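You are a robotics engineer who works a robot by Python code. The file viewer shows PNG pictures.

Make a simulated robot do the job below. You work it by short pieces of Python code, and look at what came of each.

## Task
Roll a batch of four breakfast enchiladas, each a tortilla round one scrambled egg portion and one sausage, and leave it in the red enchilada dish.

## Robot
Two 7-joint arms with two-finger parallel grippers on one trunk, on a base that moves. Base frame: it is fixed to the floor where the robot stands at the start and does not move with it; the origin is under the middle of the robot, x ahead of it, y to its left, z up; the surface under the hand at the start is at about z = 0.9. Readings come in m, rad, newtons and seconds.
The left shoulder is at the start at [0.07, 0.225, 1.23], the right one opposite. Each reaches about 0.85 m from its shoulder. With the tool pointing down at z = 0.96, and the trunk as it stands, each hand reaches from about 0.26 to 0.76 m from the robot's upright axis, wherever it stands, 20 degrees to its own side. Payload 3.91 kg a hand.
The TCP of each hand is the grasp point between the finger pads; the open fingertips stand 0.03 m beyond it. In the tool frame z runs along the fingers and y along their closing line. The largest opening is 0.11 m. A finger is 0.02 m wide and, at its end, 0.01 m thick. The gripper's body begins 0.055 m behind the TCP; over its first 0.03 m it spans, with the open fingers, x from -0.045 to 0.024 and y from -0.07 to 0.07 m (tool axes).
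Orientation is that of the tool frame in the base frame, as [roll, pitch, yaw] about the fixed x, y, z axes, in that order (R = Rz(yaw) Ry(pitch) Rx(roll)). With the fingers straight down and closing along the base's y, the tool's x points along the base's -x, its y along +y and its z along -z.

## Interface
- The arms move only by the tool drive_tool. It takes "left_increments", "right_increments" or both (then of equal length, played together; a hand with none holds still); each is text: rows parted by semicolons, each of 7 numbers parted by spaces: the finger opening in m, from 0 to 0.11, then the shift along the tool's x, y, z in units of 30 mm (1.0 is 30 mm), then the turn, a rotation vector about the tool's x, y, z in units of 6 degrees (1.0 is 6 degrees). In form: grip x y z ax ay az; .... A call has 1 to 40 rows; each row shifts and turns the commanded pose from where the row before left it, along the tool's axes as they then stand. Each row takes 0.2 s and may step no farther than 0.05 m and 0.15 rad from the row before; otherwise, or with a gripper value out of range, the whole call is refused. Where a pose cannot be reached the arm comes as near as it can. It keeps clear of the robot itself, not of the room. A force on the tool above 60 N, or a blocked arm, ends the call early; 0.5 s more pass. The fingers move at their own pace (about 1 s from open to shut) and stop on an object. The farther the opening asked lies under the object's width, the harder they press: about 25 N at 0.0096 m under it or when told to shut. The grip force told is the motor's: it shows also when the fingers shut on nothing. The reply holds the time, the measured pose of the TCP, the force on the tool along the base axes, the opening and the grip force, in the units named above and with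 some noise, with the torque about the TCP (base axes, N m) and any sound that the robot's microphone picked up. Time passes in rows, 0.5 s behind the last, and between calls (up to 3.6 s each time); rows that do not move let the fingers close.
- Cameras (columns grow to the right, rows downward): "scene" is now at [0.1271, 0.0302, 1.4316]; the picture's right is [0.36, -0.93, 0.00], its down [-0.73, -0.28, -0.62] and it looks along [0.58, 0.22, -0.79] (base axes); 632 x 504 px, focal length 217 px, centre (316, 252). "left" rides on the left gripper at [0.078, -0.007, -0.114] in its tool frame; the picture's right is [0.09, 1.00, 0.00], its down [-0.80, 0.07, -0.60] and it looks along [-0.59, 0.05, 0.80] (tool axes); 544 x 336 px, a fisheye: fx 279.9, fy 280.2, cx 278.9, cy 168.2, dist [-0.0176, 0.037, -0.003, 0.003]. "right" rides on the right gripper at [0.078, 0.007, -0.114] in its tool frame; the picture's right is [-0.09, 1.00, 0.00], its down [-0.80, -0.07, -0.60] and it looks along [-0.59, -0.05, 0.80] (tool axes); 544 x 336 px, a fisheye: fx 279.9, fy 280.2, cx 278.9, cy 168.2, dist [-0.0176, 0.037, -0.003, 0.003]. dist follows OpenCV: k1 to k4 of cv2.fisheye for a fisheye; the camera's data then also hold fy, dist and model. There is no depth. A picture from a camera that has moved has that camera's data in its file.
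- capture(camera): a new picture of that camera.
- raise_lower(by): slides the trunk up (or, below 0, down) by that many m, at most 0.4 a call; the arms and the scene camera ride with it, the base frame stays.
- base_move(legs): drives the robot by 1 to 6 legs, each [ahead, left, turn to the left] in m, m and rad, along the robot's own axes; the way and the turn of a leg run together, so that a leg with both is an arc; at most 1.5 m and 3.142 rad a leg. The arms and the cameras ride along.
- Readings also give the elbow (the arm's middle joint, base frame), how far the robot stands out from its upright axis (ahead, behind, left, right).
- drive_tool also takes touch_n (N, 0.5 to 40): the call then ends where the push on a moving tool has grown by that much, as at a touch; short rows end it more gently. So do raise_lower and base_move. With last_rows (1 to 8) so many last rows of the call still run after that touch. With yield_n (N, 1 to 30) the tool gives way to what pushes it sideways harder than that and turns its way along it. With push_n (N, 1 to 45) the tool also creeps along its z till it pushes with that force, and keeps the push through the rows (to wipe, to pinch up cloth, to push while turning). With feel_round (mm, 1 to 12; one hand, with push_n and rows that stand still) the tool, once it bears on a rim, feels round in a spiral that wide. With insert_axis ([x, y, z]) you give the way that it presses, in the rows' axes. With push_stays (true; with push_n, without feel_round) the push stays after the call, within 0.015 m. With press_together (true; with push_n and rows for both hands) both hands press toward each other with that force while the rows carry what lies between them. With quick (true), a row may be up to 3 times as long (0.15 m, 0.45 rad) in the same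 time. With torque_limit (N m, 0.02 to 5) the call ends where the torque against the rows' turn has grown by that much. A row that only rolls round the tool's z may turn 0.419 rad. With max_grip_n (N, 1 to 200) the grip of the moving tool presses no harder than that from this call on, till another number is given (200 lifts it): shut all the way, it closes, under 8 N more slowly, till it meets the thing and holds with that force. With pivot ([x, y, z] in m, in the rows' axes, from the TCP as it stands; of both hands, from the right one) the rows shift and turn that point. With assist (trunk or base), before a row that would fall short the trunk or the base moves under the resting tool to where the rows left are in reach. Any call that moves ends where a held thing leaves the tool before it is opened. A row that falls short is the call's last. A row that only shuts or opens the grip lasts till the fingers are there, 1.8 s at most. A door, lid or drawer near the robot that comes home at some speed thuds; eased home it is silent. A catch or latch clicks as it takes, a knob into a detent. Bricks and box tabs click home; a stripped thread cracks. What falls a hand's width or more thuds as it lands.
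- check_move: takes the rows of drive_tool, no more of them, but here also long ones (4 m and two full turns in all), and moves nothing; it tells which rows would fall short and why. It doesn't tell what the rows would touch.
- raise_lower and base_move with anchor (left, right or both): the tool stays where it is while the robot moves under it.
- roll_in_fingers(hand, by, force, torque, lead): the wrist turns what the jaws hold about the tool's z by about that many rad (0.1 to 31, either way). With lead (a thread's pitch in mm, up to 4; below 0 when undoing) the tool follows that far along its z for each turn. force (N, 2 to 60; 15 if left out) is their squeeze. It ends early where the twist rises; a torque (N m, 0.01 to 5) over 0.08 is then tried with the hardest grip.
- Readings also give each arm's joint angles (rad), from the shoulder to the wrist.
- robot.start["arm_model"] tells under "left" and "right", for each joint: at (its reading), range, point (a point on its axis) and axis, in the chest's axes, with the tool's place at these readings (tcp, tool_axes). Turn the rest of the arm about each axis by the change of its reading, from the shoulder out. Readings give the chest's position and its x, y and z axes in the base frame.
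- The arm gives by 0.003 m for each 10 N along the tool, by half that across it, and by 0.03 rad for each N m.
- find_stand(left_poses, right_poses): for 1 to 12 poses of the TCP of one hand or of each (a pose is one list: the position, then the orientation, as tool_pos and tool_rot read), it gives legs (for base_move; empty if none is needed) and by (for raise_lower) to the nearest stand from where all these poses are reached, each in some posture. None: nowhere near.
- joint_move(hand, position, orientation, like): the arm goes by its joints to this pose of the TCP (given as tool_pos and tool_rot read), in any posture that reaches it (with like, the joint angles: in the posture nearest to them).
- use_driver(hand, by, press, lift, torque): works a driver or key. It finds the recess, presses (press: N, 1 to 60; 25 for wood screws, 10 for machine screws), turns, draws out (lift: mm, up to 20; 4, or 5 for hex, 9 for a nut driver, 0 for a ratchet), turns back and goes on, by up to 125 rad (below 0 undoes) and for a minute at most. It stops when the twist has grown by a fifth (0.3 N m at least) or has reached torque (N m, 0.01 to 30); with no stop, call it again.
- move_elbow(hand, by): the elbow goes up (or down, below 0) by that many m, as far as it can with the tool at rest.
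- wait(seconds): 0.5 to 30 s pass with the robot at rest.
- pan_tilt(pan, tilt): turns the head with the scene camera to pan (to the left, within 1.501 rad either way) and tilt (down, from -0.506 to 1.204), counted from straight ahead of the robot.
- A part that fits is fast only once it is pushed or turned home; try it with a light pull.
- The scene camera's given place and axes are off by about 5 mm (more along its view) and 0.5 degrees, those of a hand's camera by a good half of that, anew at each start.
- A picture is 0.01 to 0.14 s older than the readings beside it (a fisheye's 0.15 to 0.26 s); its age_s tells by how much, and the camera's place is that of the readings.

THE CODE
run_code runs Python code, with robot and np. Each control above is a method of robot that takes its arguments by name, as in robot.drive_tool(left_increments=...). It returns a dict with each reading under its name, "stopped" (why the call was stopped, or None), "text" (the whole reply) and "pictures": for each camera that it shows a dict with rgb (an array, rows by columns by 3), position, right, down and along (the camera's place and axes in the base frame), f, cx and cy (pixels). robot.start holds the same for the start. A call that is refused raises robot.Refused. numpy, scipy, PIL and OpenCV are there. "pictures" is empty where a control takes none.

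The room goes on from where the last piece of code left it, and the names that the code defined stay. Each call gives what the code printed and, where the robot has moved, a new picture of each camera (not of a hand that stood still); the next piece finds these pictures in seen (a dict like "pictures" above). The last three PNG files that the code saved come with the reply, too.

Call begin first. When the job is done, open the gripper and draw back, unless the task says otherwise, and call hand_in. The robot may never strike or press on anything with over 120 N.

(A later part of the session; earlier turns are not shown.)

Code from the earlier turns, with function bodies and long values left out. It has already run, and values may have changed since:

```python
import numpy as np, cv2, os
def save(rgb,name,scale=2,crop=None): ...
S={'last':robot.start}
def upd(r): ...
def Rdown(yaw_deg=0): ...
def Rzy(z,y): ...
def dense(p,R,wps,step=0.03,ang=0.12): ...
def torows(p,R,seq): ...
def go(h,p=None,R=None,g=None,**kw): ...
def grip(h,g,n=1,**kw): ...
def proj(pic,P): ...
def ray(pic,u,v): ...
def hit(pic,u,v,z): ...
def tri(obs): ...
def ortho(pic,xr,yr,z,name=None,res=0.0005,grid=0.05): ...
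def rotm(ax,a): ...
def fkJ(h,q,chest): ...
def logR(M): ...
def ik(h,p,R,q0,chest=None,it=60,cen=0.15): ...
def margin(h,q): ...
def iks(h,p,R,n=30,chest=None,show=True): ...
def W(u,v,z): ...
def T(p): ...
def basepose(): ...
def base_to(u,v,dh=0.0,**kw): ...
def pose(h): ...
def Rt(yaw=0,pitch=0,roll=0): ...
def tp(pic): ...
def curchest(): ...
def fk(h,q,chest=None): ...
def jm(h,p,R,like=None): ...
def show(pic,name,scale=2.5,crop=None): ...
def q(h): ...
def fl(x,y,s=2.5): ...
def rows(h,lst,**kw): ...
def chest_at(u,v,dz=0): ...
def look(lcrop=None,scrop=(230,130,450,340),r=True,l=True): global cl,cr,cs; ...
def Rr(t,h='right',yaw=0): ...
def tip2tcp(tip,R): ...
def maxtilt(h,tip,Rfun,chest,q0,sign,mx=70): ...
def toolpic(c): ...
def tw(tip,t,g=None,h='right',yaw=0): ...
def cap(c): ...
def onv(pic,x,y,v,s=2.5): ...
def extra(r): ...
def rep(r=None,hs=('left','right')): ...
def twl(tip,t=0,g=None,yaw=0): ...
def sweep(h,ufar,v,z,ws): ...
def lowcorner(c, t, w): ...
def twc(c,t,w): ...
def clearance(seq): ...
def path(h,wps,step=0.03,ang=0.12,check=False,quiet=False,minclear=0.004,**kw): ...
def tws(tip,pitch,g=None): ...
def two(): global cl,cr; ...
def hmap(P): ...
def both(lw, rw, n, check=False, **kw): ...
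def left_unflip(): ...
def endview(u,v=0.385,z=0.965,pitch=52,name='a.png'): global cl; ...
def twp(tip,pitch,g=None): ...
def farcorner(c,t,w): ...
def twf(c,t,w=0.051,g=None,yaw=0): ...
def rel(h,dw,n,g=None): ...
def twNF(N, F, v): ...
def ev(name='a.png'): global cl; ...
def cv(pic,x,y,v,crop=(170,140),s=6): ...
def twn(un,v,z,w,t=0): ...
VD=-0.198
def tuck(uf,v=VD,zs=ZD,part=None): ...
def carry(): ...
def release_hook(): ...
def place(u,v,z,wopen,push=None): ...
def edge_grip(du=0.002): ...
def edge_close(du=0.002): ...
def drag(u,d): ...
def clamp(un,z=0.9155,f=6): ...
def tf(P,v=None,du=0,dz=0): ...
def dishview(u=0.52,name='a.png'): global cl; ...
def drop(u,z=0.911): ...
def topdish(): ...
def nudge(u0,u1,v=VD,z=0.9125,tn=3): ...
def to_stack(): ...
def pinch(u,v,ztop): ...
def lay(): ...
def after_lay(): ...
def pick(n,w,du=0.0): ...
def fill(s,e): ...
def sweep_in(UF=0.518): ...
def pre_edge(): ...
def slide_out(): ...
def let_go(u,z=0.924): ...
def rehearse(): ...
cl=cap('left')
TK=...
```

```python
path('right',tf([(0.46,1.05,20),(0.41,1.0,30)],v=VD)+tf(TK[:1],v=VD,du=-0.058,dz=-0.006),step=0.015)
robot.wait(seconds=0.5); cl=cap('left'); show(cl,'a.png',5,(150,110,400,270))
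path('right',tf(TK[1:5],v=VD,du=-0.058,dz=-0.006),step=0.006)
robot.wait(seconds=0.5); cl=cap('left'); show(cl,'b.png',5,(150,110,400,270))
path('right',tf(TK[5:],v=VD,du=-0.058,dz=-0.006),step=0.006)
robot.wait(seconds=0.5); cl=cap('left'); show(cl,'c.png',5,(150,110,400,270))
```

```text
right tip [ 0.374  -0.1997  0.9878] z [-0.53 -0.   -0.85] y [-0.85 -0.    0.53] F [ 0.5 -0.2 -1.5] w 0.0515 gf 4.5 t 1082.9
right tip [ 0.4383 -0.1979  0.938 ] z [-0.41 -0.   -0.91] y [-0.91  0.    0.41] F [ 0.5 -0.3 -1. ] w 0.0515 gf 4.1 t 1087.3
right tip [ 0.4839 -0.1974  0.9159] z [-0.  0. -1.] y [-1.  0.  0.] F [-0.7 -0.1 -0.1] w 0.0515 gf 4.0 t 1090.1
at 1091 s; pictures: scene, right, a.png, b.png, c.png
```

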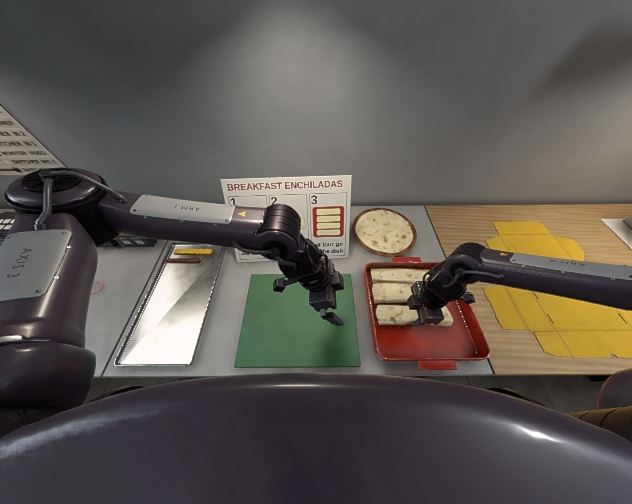

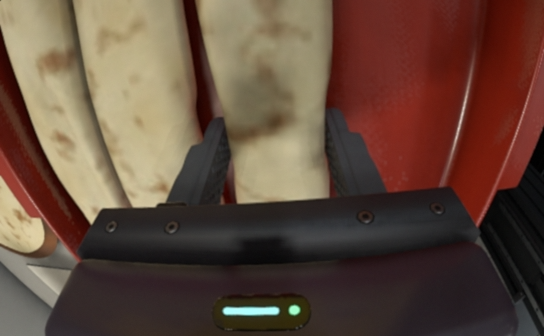

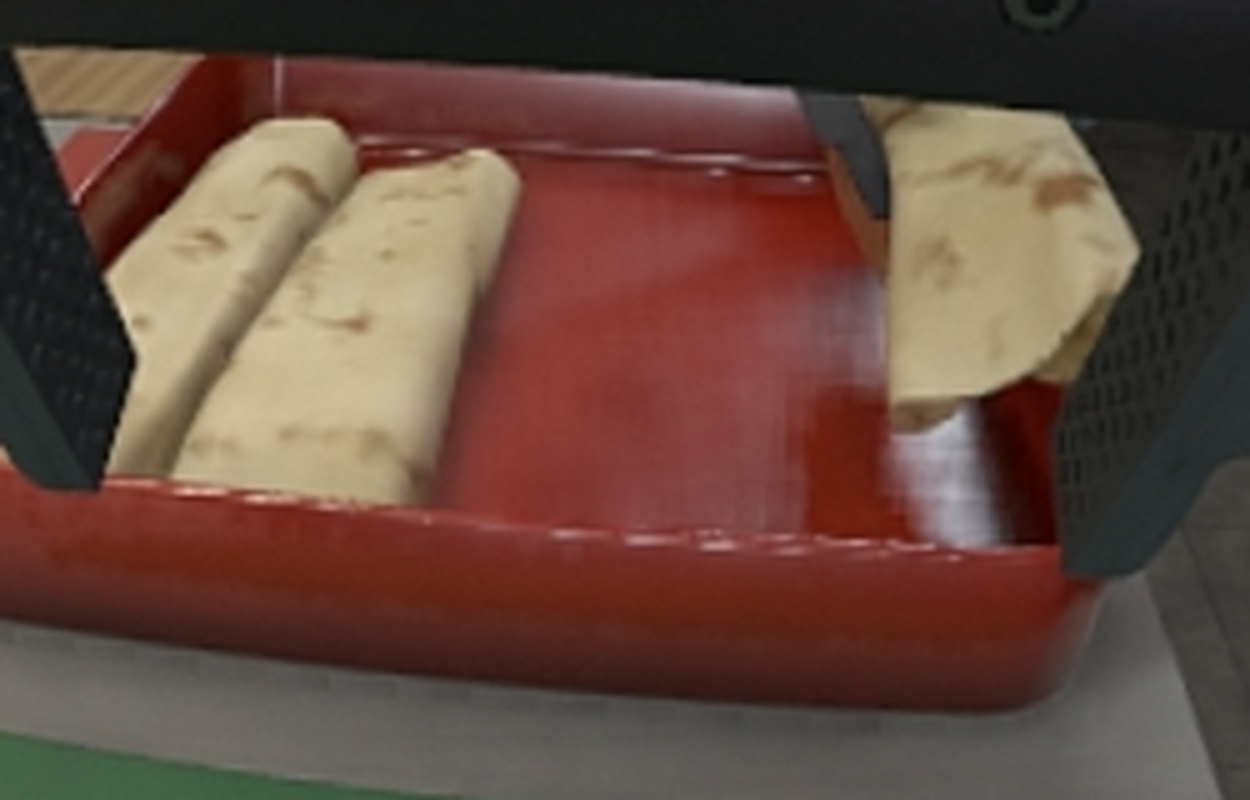

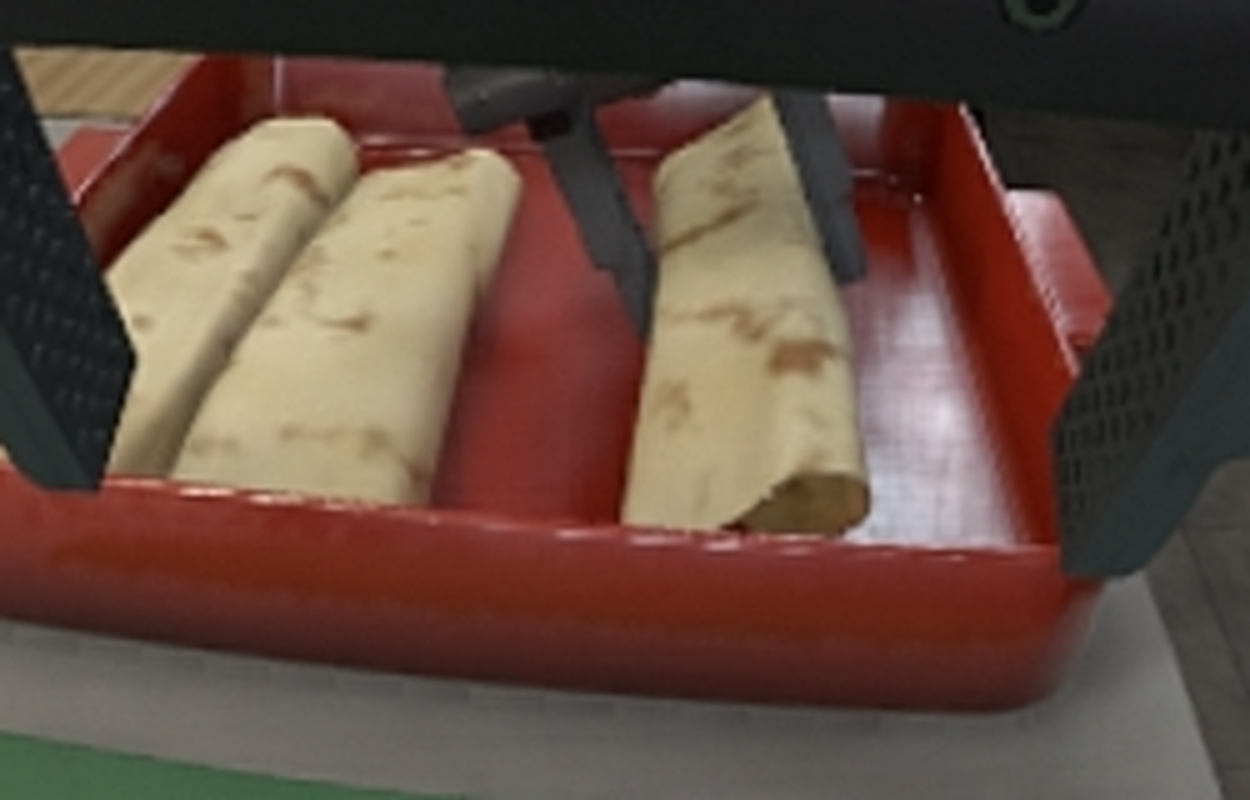

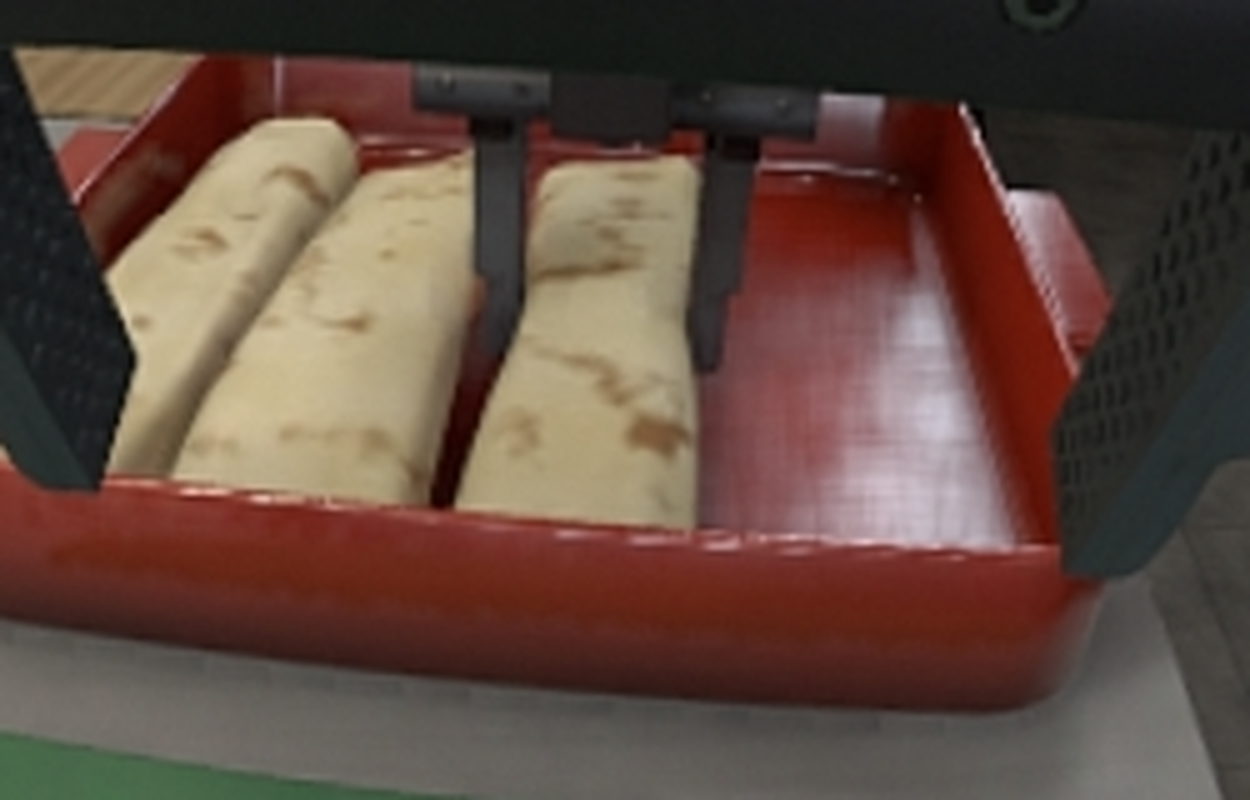

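```python
drop(0.485,z=0.912)
```

```text
right tip [ 0.4845 -0.1979  0.9132] z [ 0.01 -0.   -1.  ] y [-1.    0.   -0.01] F [-1.9 -0.3  5.8] w 0.0513 gf 4.6 t 1091.5
right tip [ 0.5299 -0.2294  1.0483] z [-0.01 -0.   -1.  ] y [-1.    0.    0.01] F [-0.3 -0.7  0. ] w 0.1102 gf 0.1 t 1096.1
at 1097 s; pictures: scene, right, a.png, c.png
```

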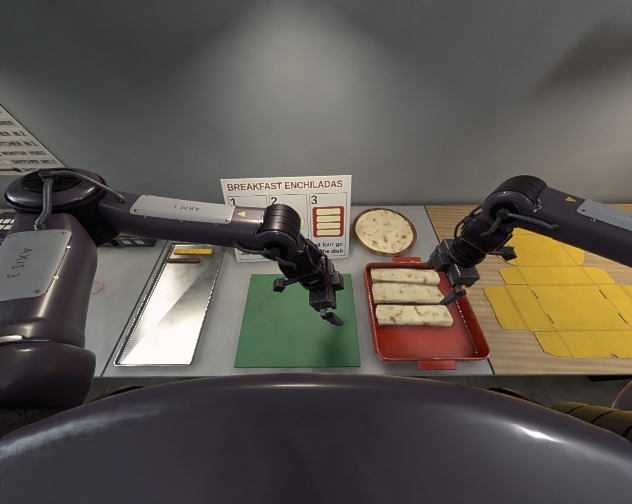

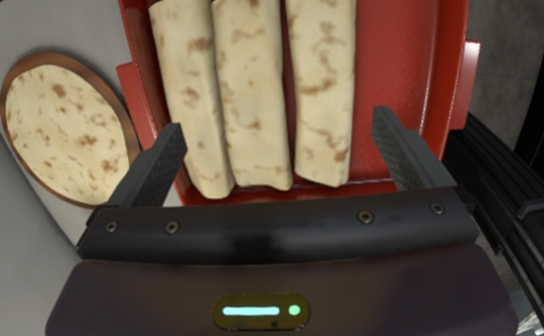

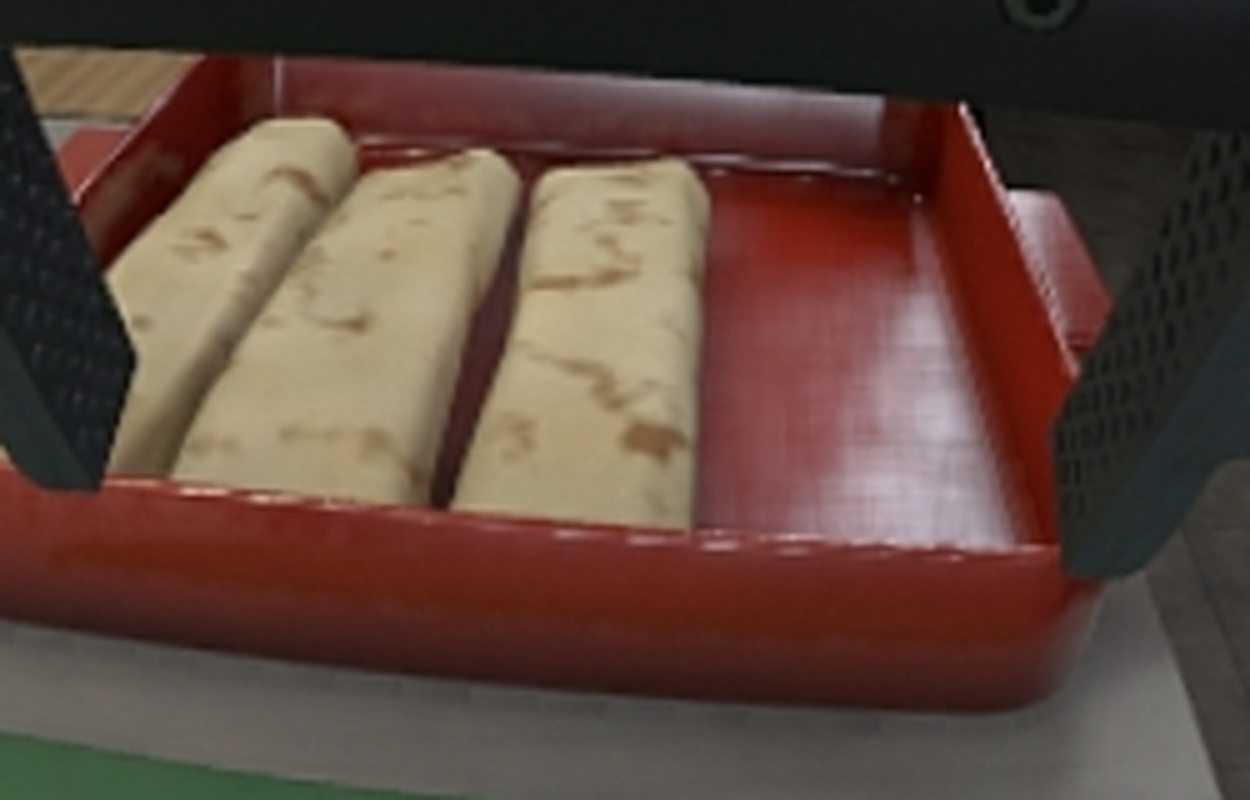

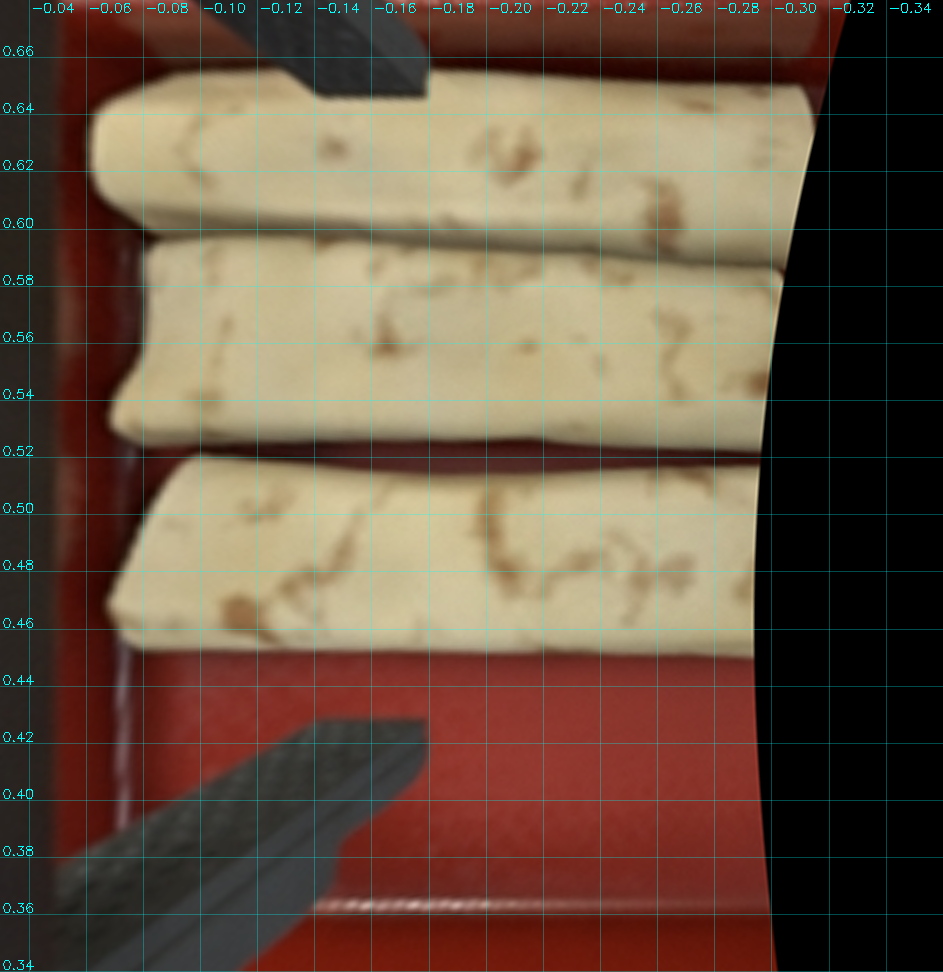

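```python
nudge(0.435,0.458,VD)
topdish()
```

```text
right tip [ 0.4382 -0.1973  0.969 ] z [ 0. -0. -1.] y [-1. -0. -0.] F [-0.5 -0.3  0.3] w 0.0001 gf 19.3 t 1098.5
right tip [ 0.4379 -0.1971  0.9692] z [ 0.01  0.   -1.  ] y [-1.   -0.   -0.01] F [0.1 0.5 0. ] w 0.0001 gf 20.4 t 1098.9
right tip [ 0.4333 -0.1989  0.9117] z [ 0.  0. -1.] y [-1. -0. -0.] F [-0.1 -0.9 -0.7] w 0.0001 gf 19.3 t 1100.4
right tip [ 0.46   -0.1981  0.9136] z [ 0.  0. -1.] y [-1. -0. -0.] F [-0.4 -0.7  0.6] w 0.0001 gf 19.0 t 1102.6
right tip [ 0.4598 -0.1982  0.9136] z [ 0.  0. -1.] y [-1. -0. -0.] F [-0.6 -0.   0.5] w 0.0001 gf 19.6 t 1103.8
right tip [ 0.5307 -0.2272  1.0502] z [-0.01 -0.   -1.  ] y [-1.    0.    0.01] F [ 0.2 -0.2 -0.6] w 0.11 gf 0.2 t 1106.8
at 1108 s; pictures: scene, b.png, a.png, c.png
```

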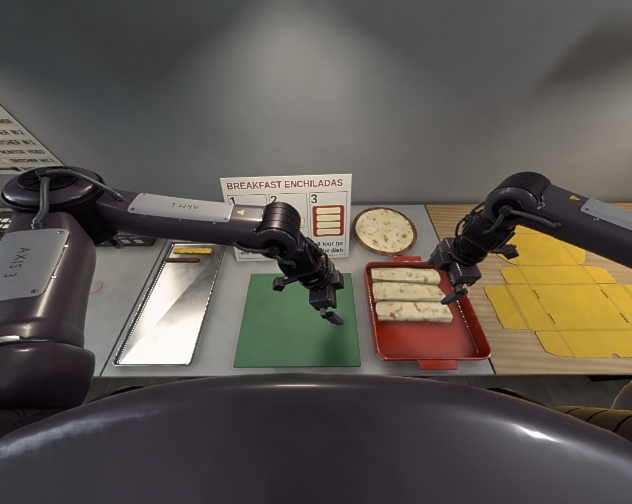

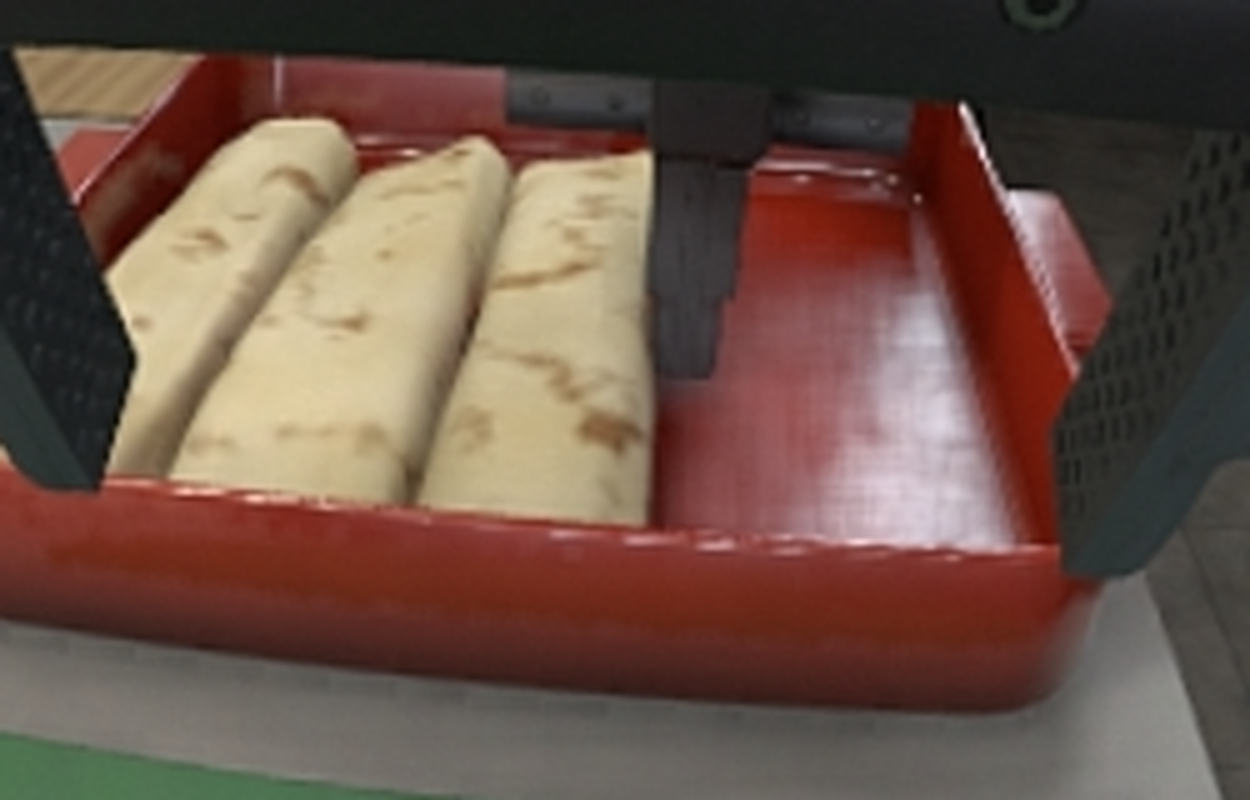

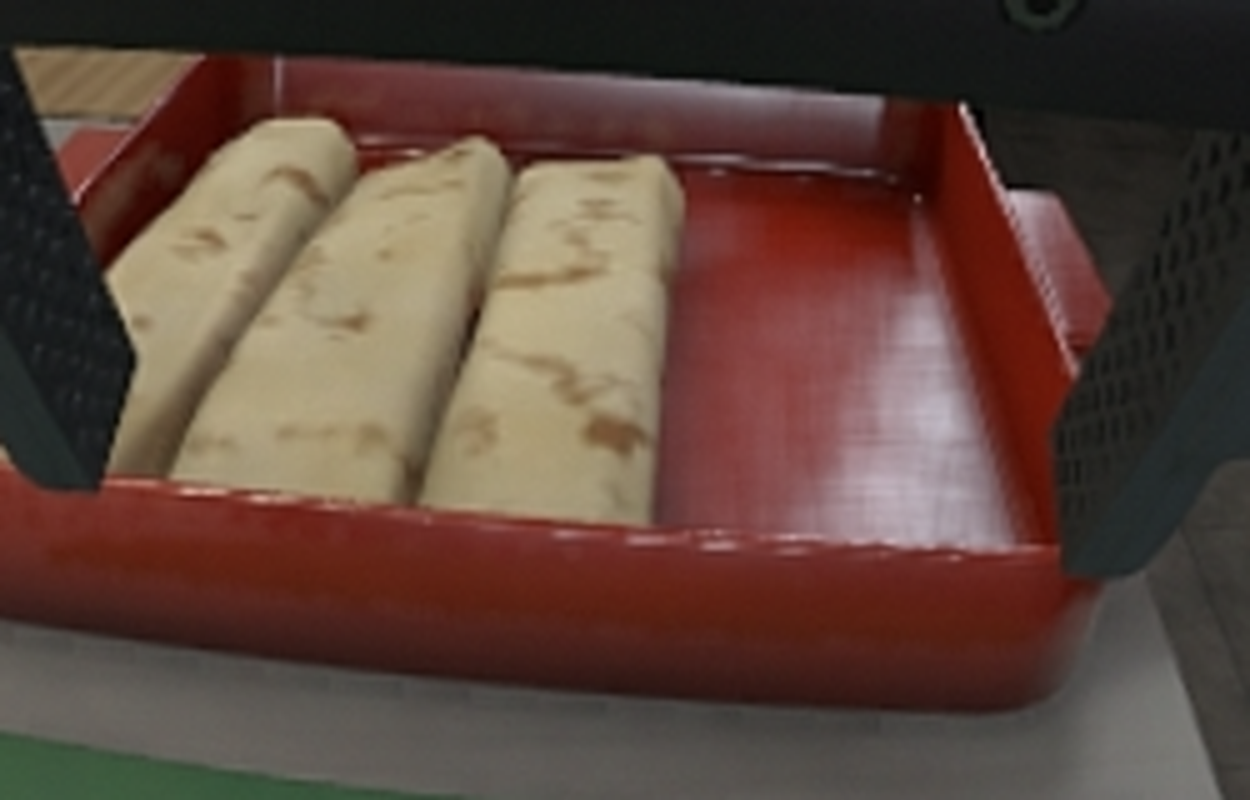

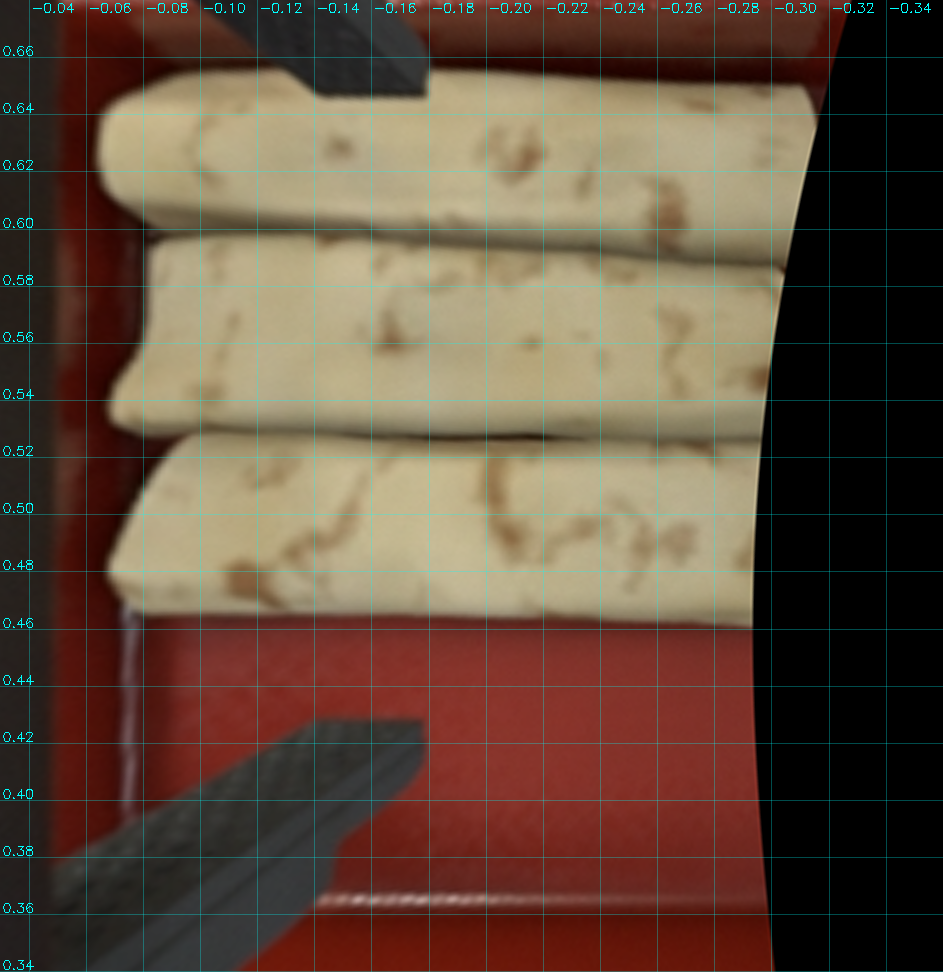

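```python
to_stack()
```

```text
left tip [0.4974 0.3214 1.0906] z [ 0. -0. -1.] y [ 1. -0.  0.] F [-0.2 -0.1  0.4] w 0.1099 gf 0.0 t 1110.0
right tip [ 0.6004 -0.191   1.0774] z [ 0.    0.01 -1.  ] y [-1.  0. -0.] F [-0.7  0.3 -0.4] w 0.11 gf 0.0 t 1111.6
base [ 0.1717  0.0762 -0.007 ] None
right tip [ 0.7768 -0.1719  1.0428] z [ 0. -0. -1.] y [-1. -0. -0.] F [ 0.3 -1.1  0.1] w 0.11 gf 0.0 t 1115.2
at 1116 s; pictures: scene, right, left, c.png
```

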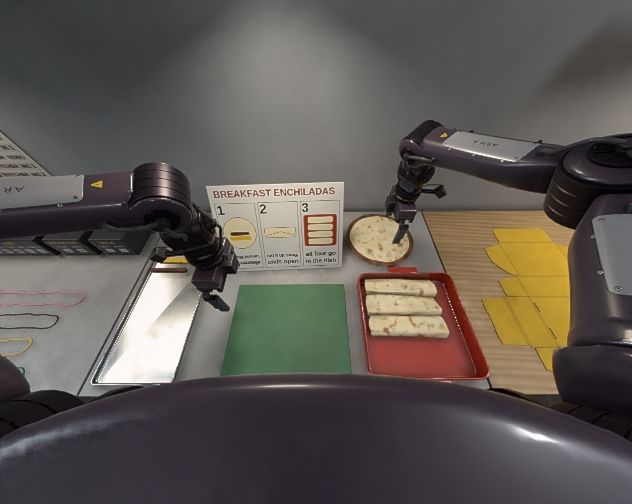

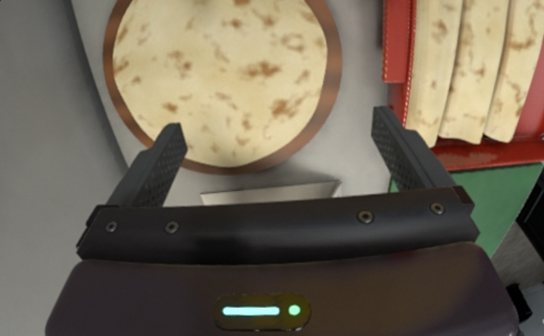

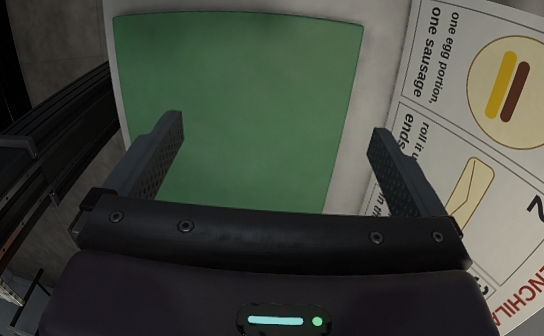

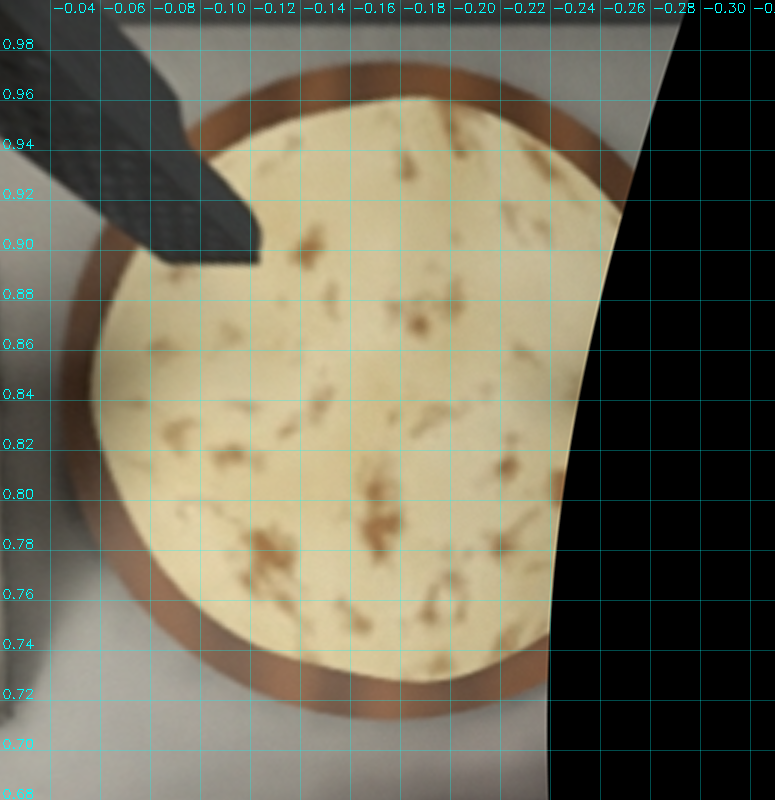

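```python
pinch(0.765,-0.174,0.910)
```

```text
right tip [ 0.7646 -0.1752  0.969 ] z [-0.  0. -1.] y [-1. -0.  0.] F [-0.8  0.  -0.8] w 0.045 gf 0.0 t 1116.9
right tip [ 0.7648 -0.1754  0.9691] z [-0.  0. -1.] y [-1. -0.  0.] F [ 0.  -0.   0.1] w 0.045 gf 0.0 t 1117.2
right tip [ 0.7652 -0.1745  0.9196] z [ 0.  0. -1.] y [-1.  0. -0.] F [-0.1  0.5 -0.3] w 0.045 gf 0.0 t 1118.4
right tip [ 0.7668 -0.1749  0.9123] z [ 0.  0. -1.] y [-1.  0. -0.] F [-0.4  0.2  1.3] w 0.045 gf 0.2 t 1120.4
   >> stopped in row 7 (right hand): the force on the tool changed by as much as was asked; the commanded pose now lies on the row's line, as far along as the tool got
right tip [ 0.7665 -0.1747  0.9122] z [ 0. -0. -1.] y [-1.  0. -0.] F [-0.3 -0.2  3. ] w 0.0043 gf 0.9 t 1123.9
right tip [ 0.7667 -0.1747  0.9121] z [-0. -0. -1.] y [-1.  0.  0.] F [-0.4 -0.1  2.7] w 0.0012 gf 0.1 t 1124.9
right tip [ 0.7706 -0.1747  0.9513] z [-0. -0. -1.] y [-1.  0.  0.] F [0.1 0.5 0.7] w 0.0 gf 19.2 t 1126.9
at 1127 s; pictures: scene, right, b.png
```

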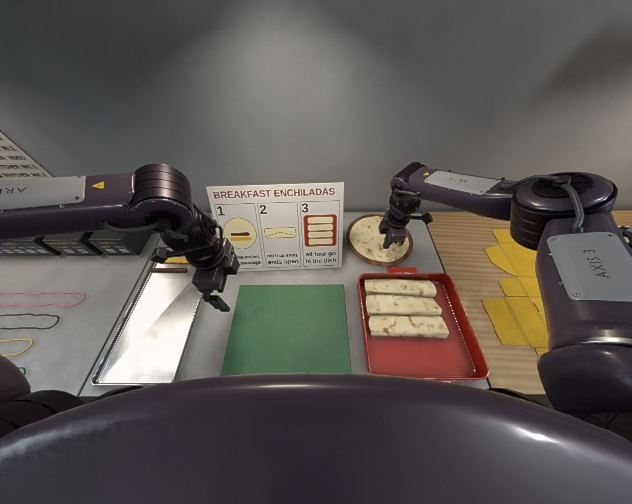

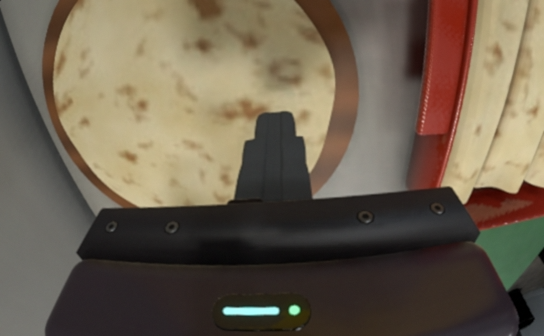

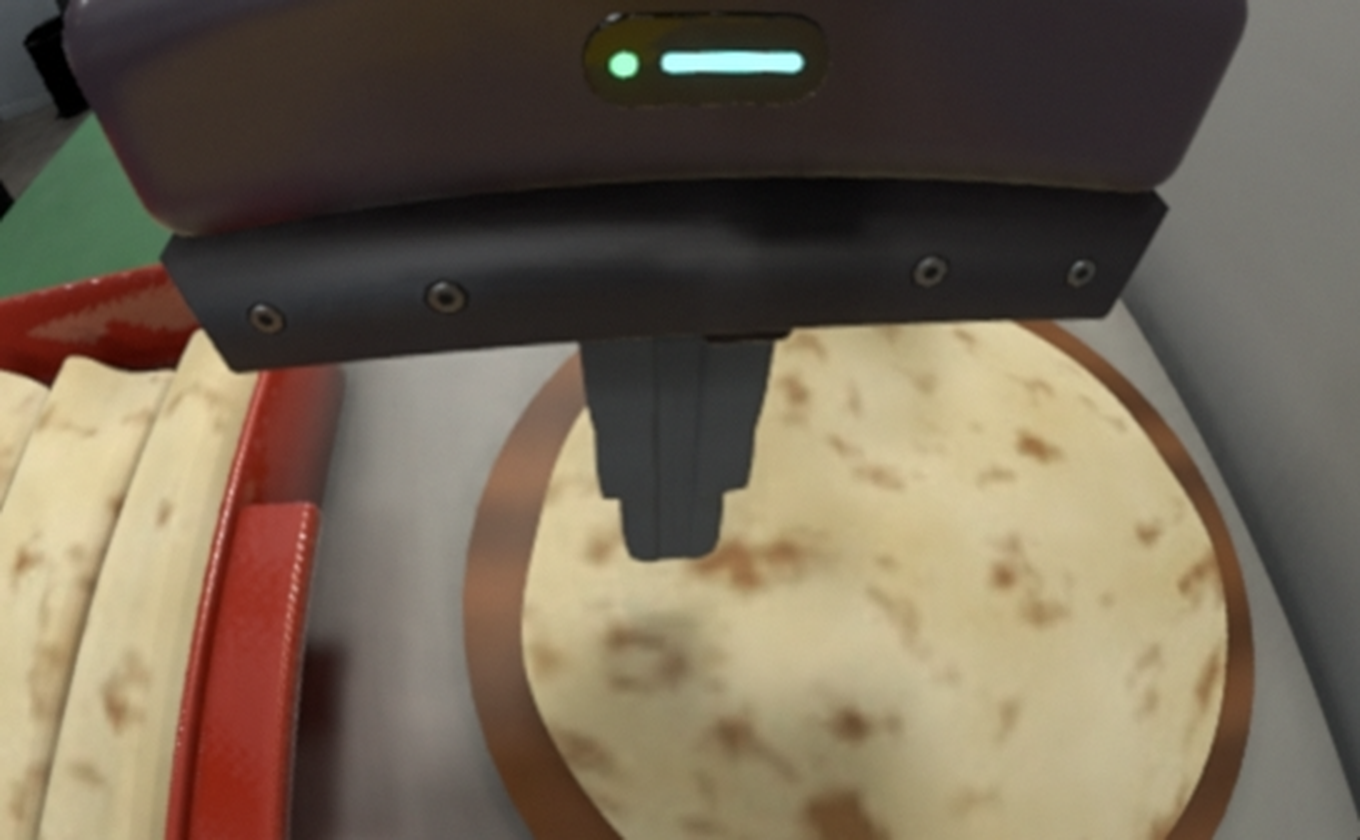

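```python
def pinch2(u,v,ztop,w0=0.05,push=6):
    path('right',[tw([u,v,0.945],0,w0)],step=0.025,max_grip_n=200)
    grip('right',w0,1,max_grip_n=20)
    path('right',[tw([u,v,ztop+0.008],0,w0)],step=0.02)
    r=rows('right',rel('right',[0,0,-0.014],10),touch_n=3)
    ws=[w0,w0,w0]+list(np.arange(w0-0.005,0.024,-0.005))
    rows('right',[[w,0,0,0,0,0,0] for w in ws],push_n=push)
    cr=cap('right'); show(cr,'a.png',4,(150,130,400,336))
pinch2(0.767,-0.174,0.911)
```

```text
right tip [ 0.7656 -0.1732  0.9435] z [ 0. -0. -1.] y [-1.  0. -0.] F [ 0.6 -0.3 -0.6] w 0.0504 gf 0.0 t 1127.9
right tip [ 0.7656 -0.1733  0.9437] z [ 0. -0. -1.] y [-1.  0. -0.] F [0.2 0.  0. ] w 0.0504 gf 0.0 t 1128.2
right tip [ 0.7673 -0.1763  0.9198] z [-0.  0. -1.] y [-1.  0.  0.] F [ 0.6  0.2 -0.4] w 0.0504 gf 0.1 t 1129.3
right tip [ 0.7676 -0.1747  0.9121] z [-0.  0. -1.] y [-1. -0.  0.] F [-0.2  0.5  0.7] w 0.0504 gf 0.1 t 1131.2
   >> stopped in row 7 (right hand): the force on the tool changed by as much as was asked; the commanded pose now lies on the row's line, as far along as the tool got
right tip [ 0.7679 -0.1748  0.9121] z [ 0.  0. -1.] y [-1.  0. -0.] F [-0.4  0.2  5.8] w 0.0234 gf 1.0 t 1134.3
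at 1134 s; pictures: scene, right, a.png
```

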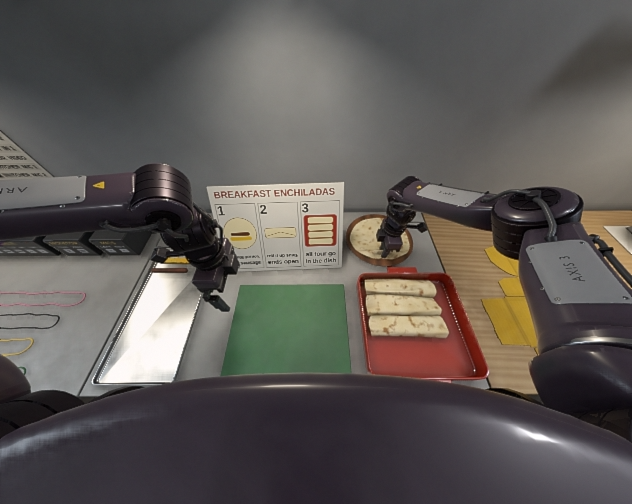

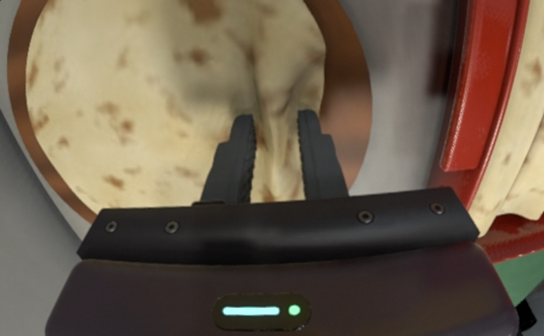

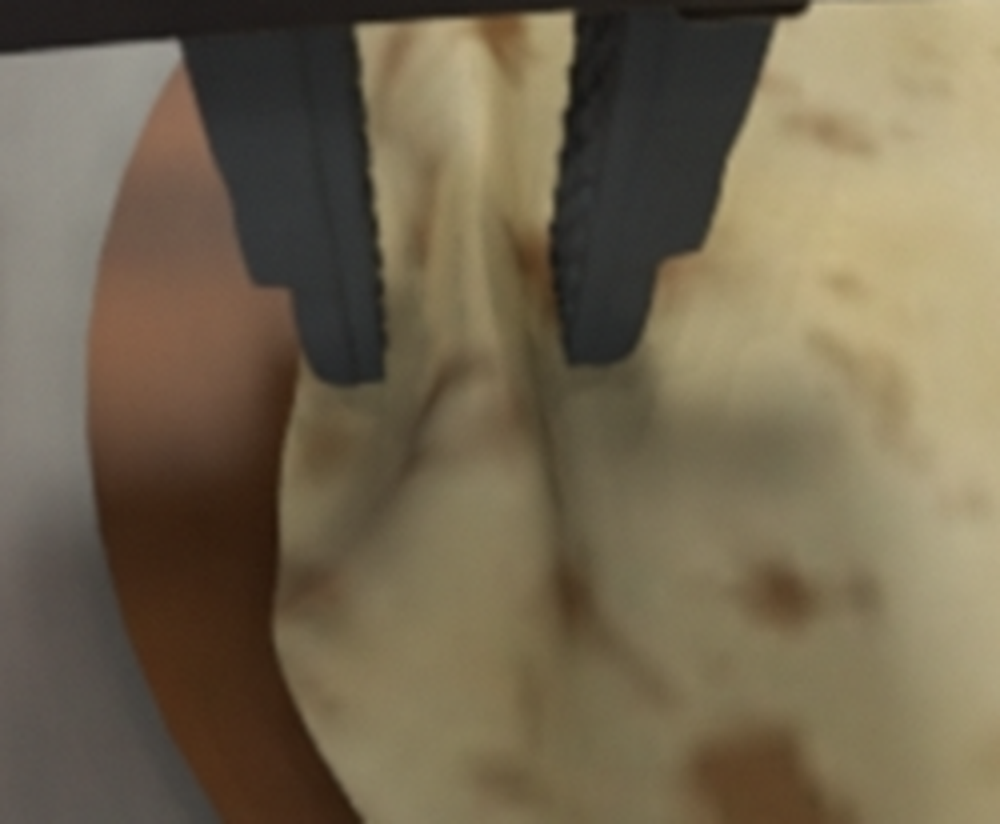

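```python
rows('right',[[w,0,0,0,0,0,0] for w in [0.02,0.015,0.01,0.005,0.005,0.005]],push_n=4)
grip('right',0.0,1,max_grip_n=8)
p,R=pose('right')
path('right',[(p+[0.005,0,0.04],R,0.0)],step=0.01)
cr=cap('right'); show(cr,'b.png',2.5)
```

```text
right tip [ 0.7678 -0.1749  0.9121] z [ 0.  0. -1.] y [-1. -0. -0.] F [0.2 0.2 4. ] w 0.005 gf 1.7 t 1136.5
right tip [ 0.768  -0.1748  0.9122] z [ 0.  0. -1.] y [-1.  0. -0.] F [ 0.4 -0.2  3.6] w 0.0035 gf 8.4 t 1137.7
right tip [ 0.772  -0.1744  0.9494] z [-0.  0. -1.] y [-1.  0.  0.] F [-0.5  0.2  1. ] w 0.0035 gf 8.3 t 1139.1
at 1139 s; pictures: scene, right, b.png
```

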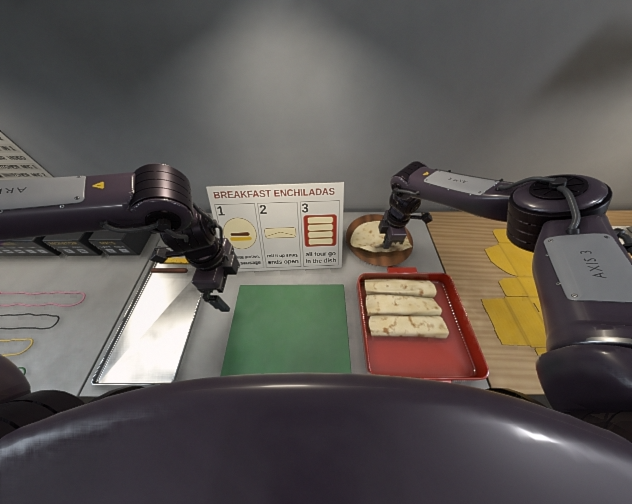

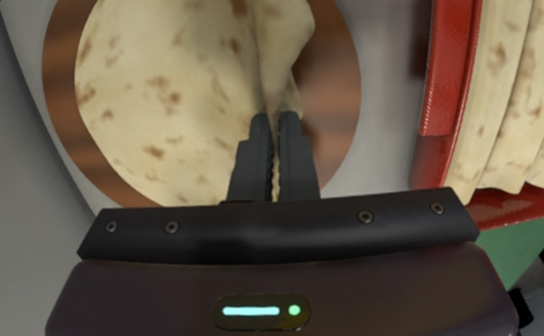

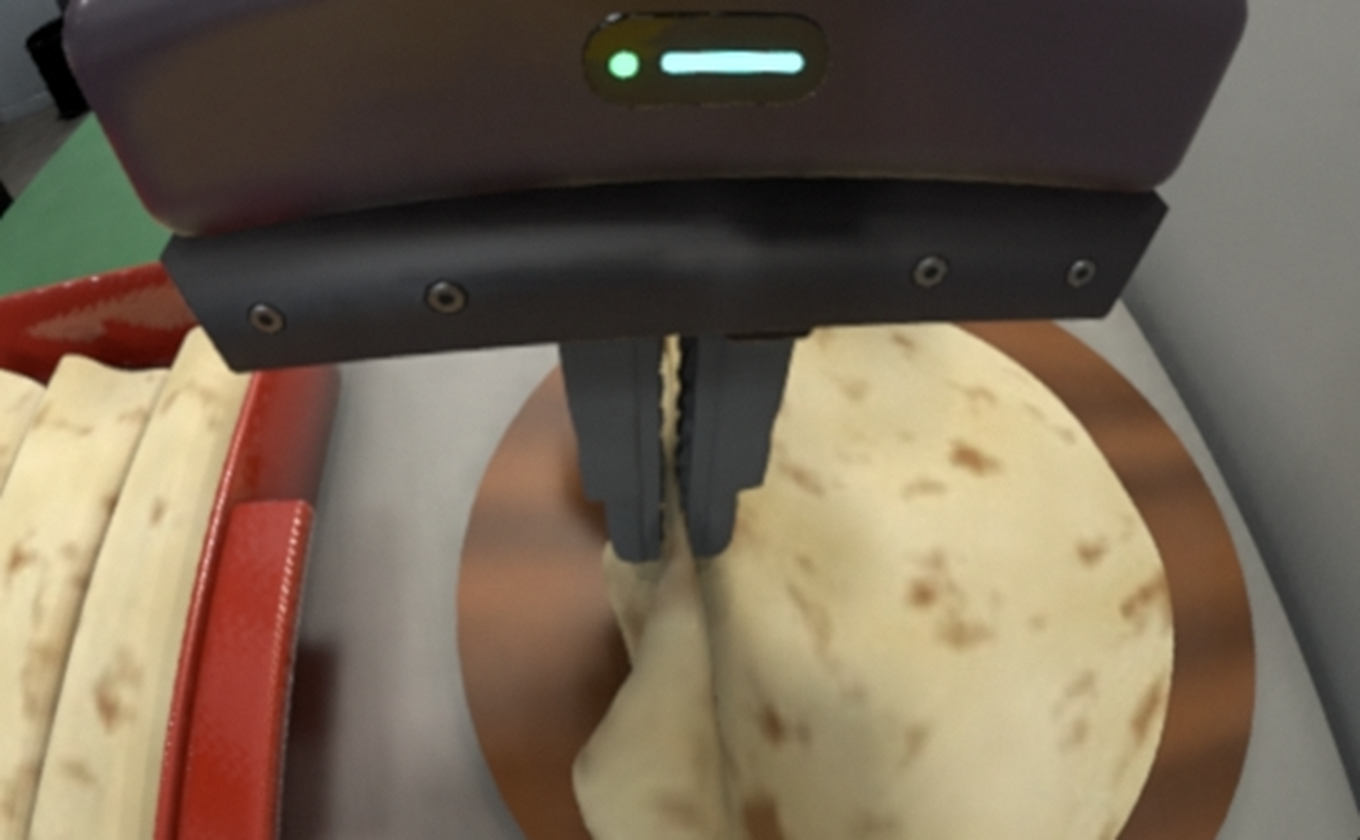

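```python
carry()
path('left',[([0.33,0.50,1.03],Rt(-90,45),0.11)],step=0.04)
robot.wait(seconds=0.5); cl=cap('left'); show(cl,'b.png',2.5)
```

```text
right tip [ 0.7915 -0.1734  1.1861] z [-0.  0. -1.] y [-1.  0.  0.] F [0.6 0.2 0.1] w 0.0035 gf 8.3 t 1143.3
right tip [ 0.5595 -0.0616  1.1832] z [ 0.  0. -1.] y [-1.  0. -0.] F [-0.4 -0.3 -0.1] w 0.0035 gf 8.4 t 1147.5
base [-0.0263  0.2805 -0.007 ] None
right tip [0.2622 0.1642 1.0601] z [ 0. -0. -1.] y [-1.  0. -0.] F [ 0.3  0.5 -0.4] w 0.0035 gf 8.4 t 1154.0
left tip [0.3309 0.4792 1.0072] z [ 0.   -0.71 -0.71] y [1. 0. 0.] F [ 0.6 -1.3 -0.5] w 0.1099 gf 0.0 t 1156.1
at 1157 s; pictures: scene, right, left, a.png, b.png
```

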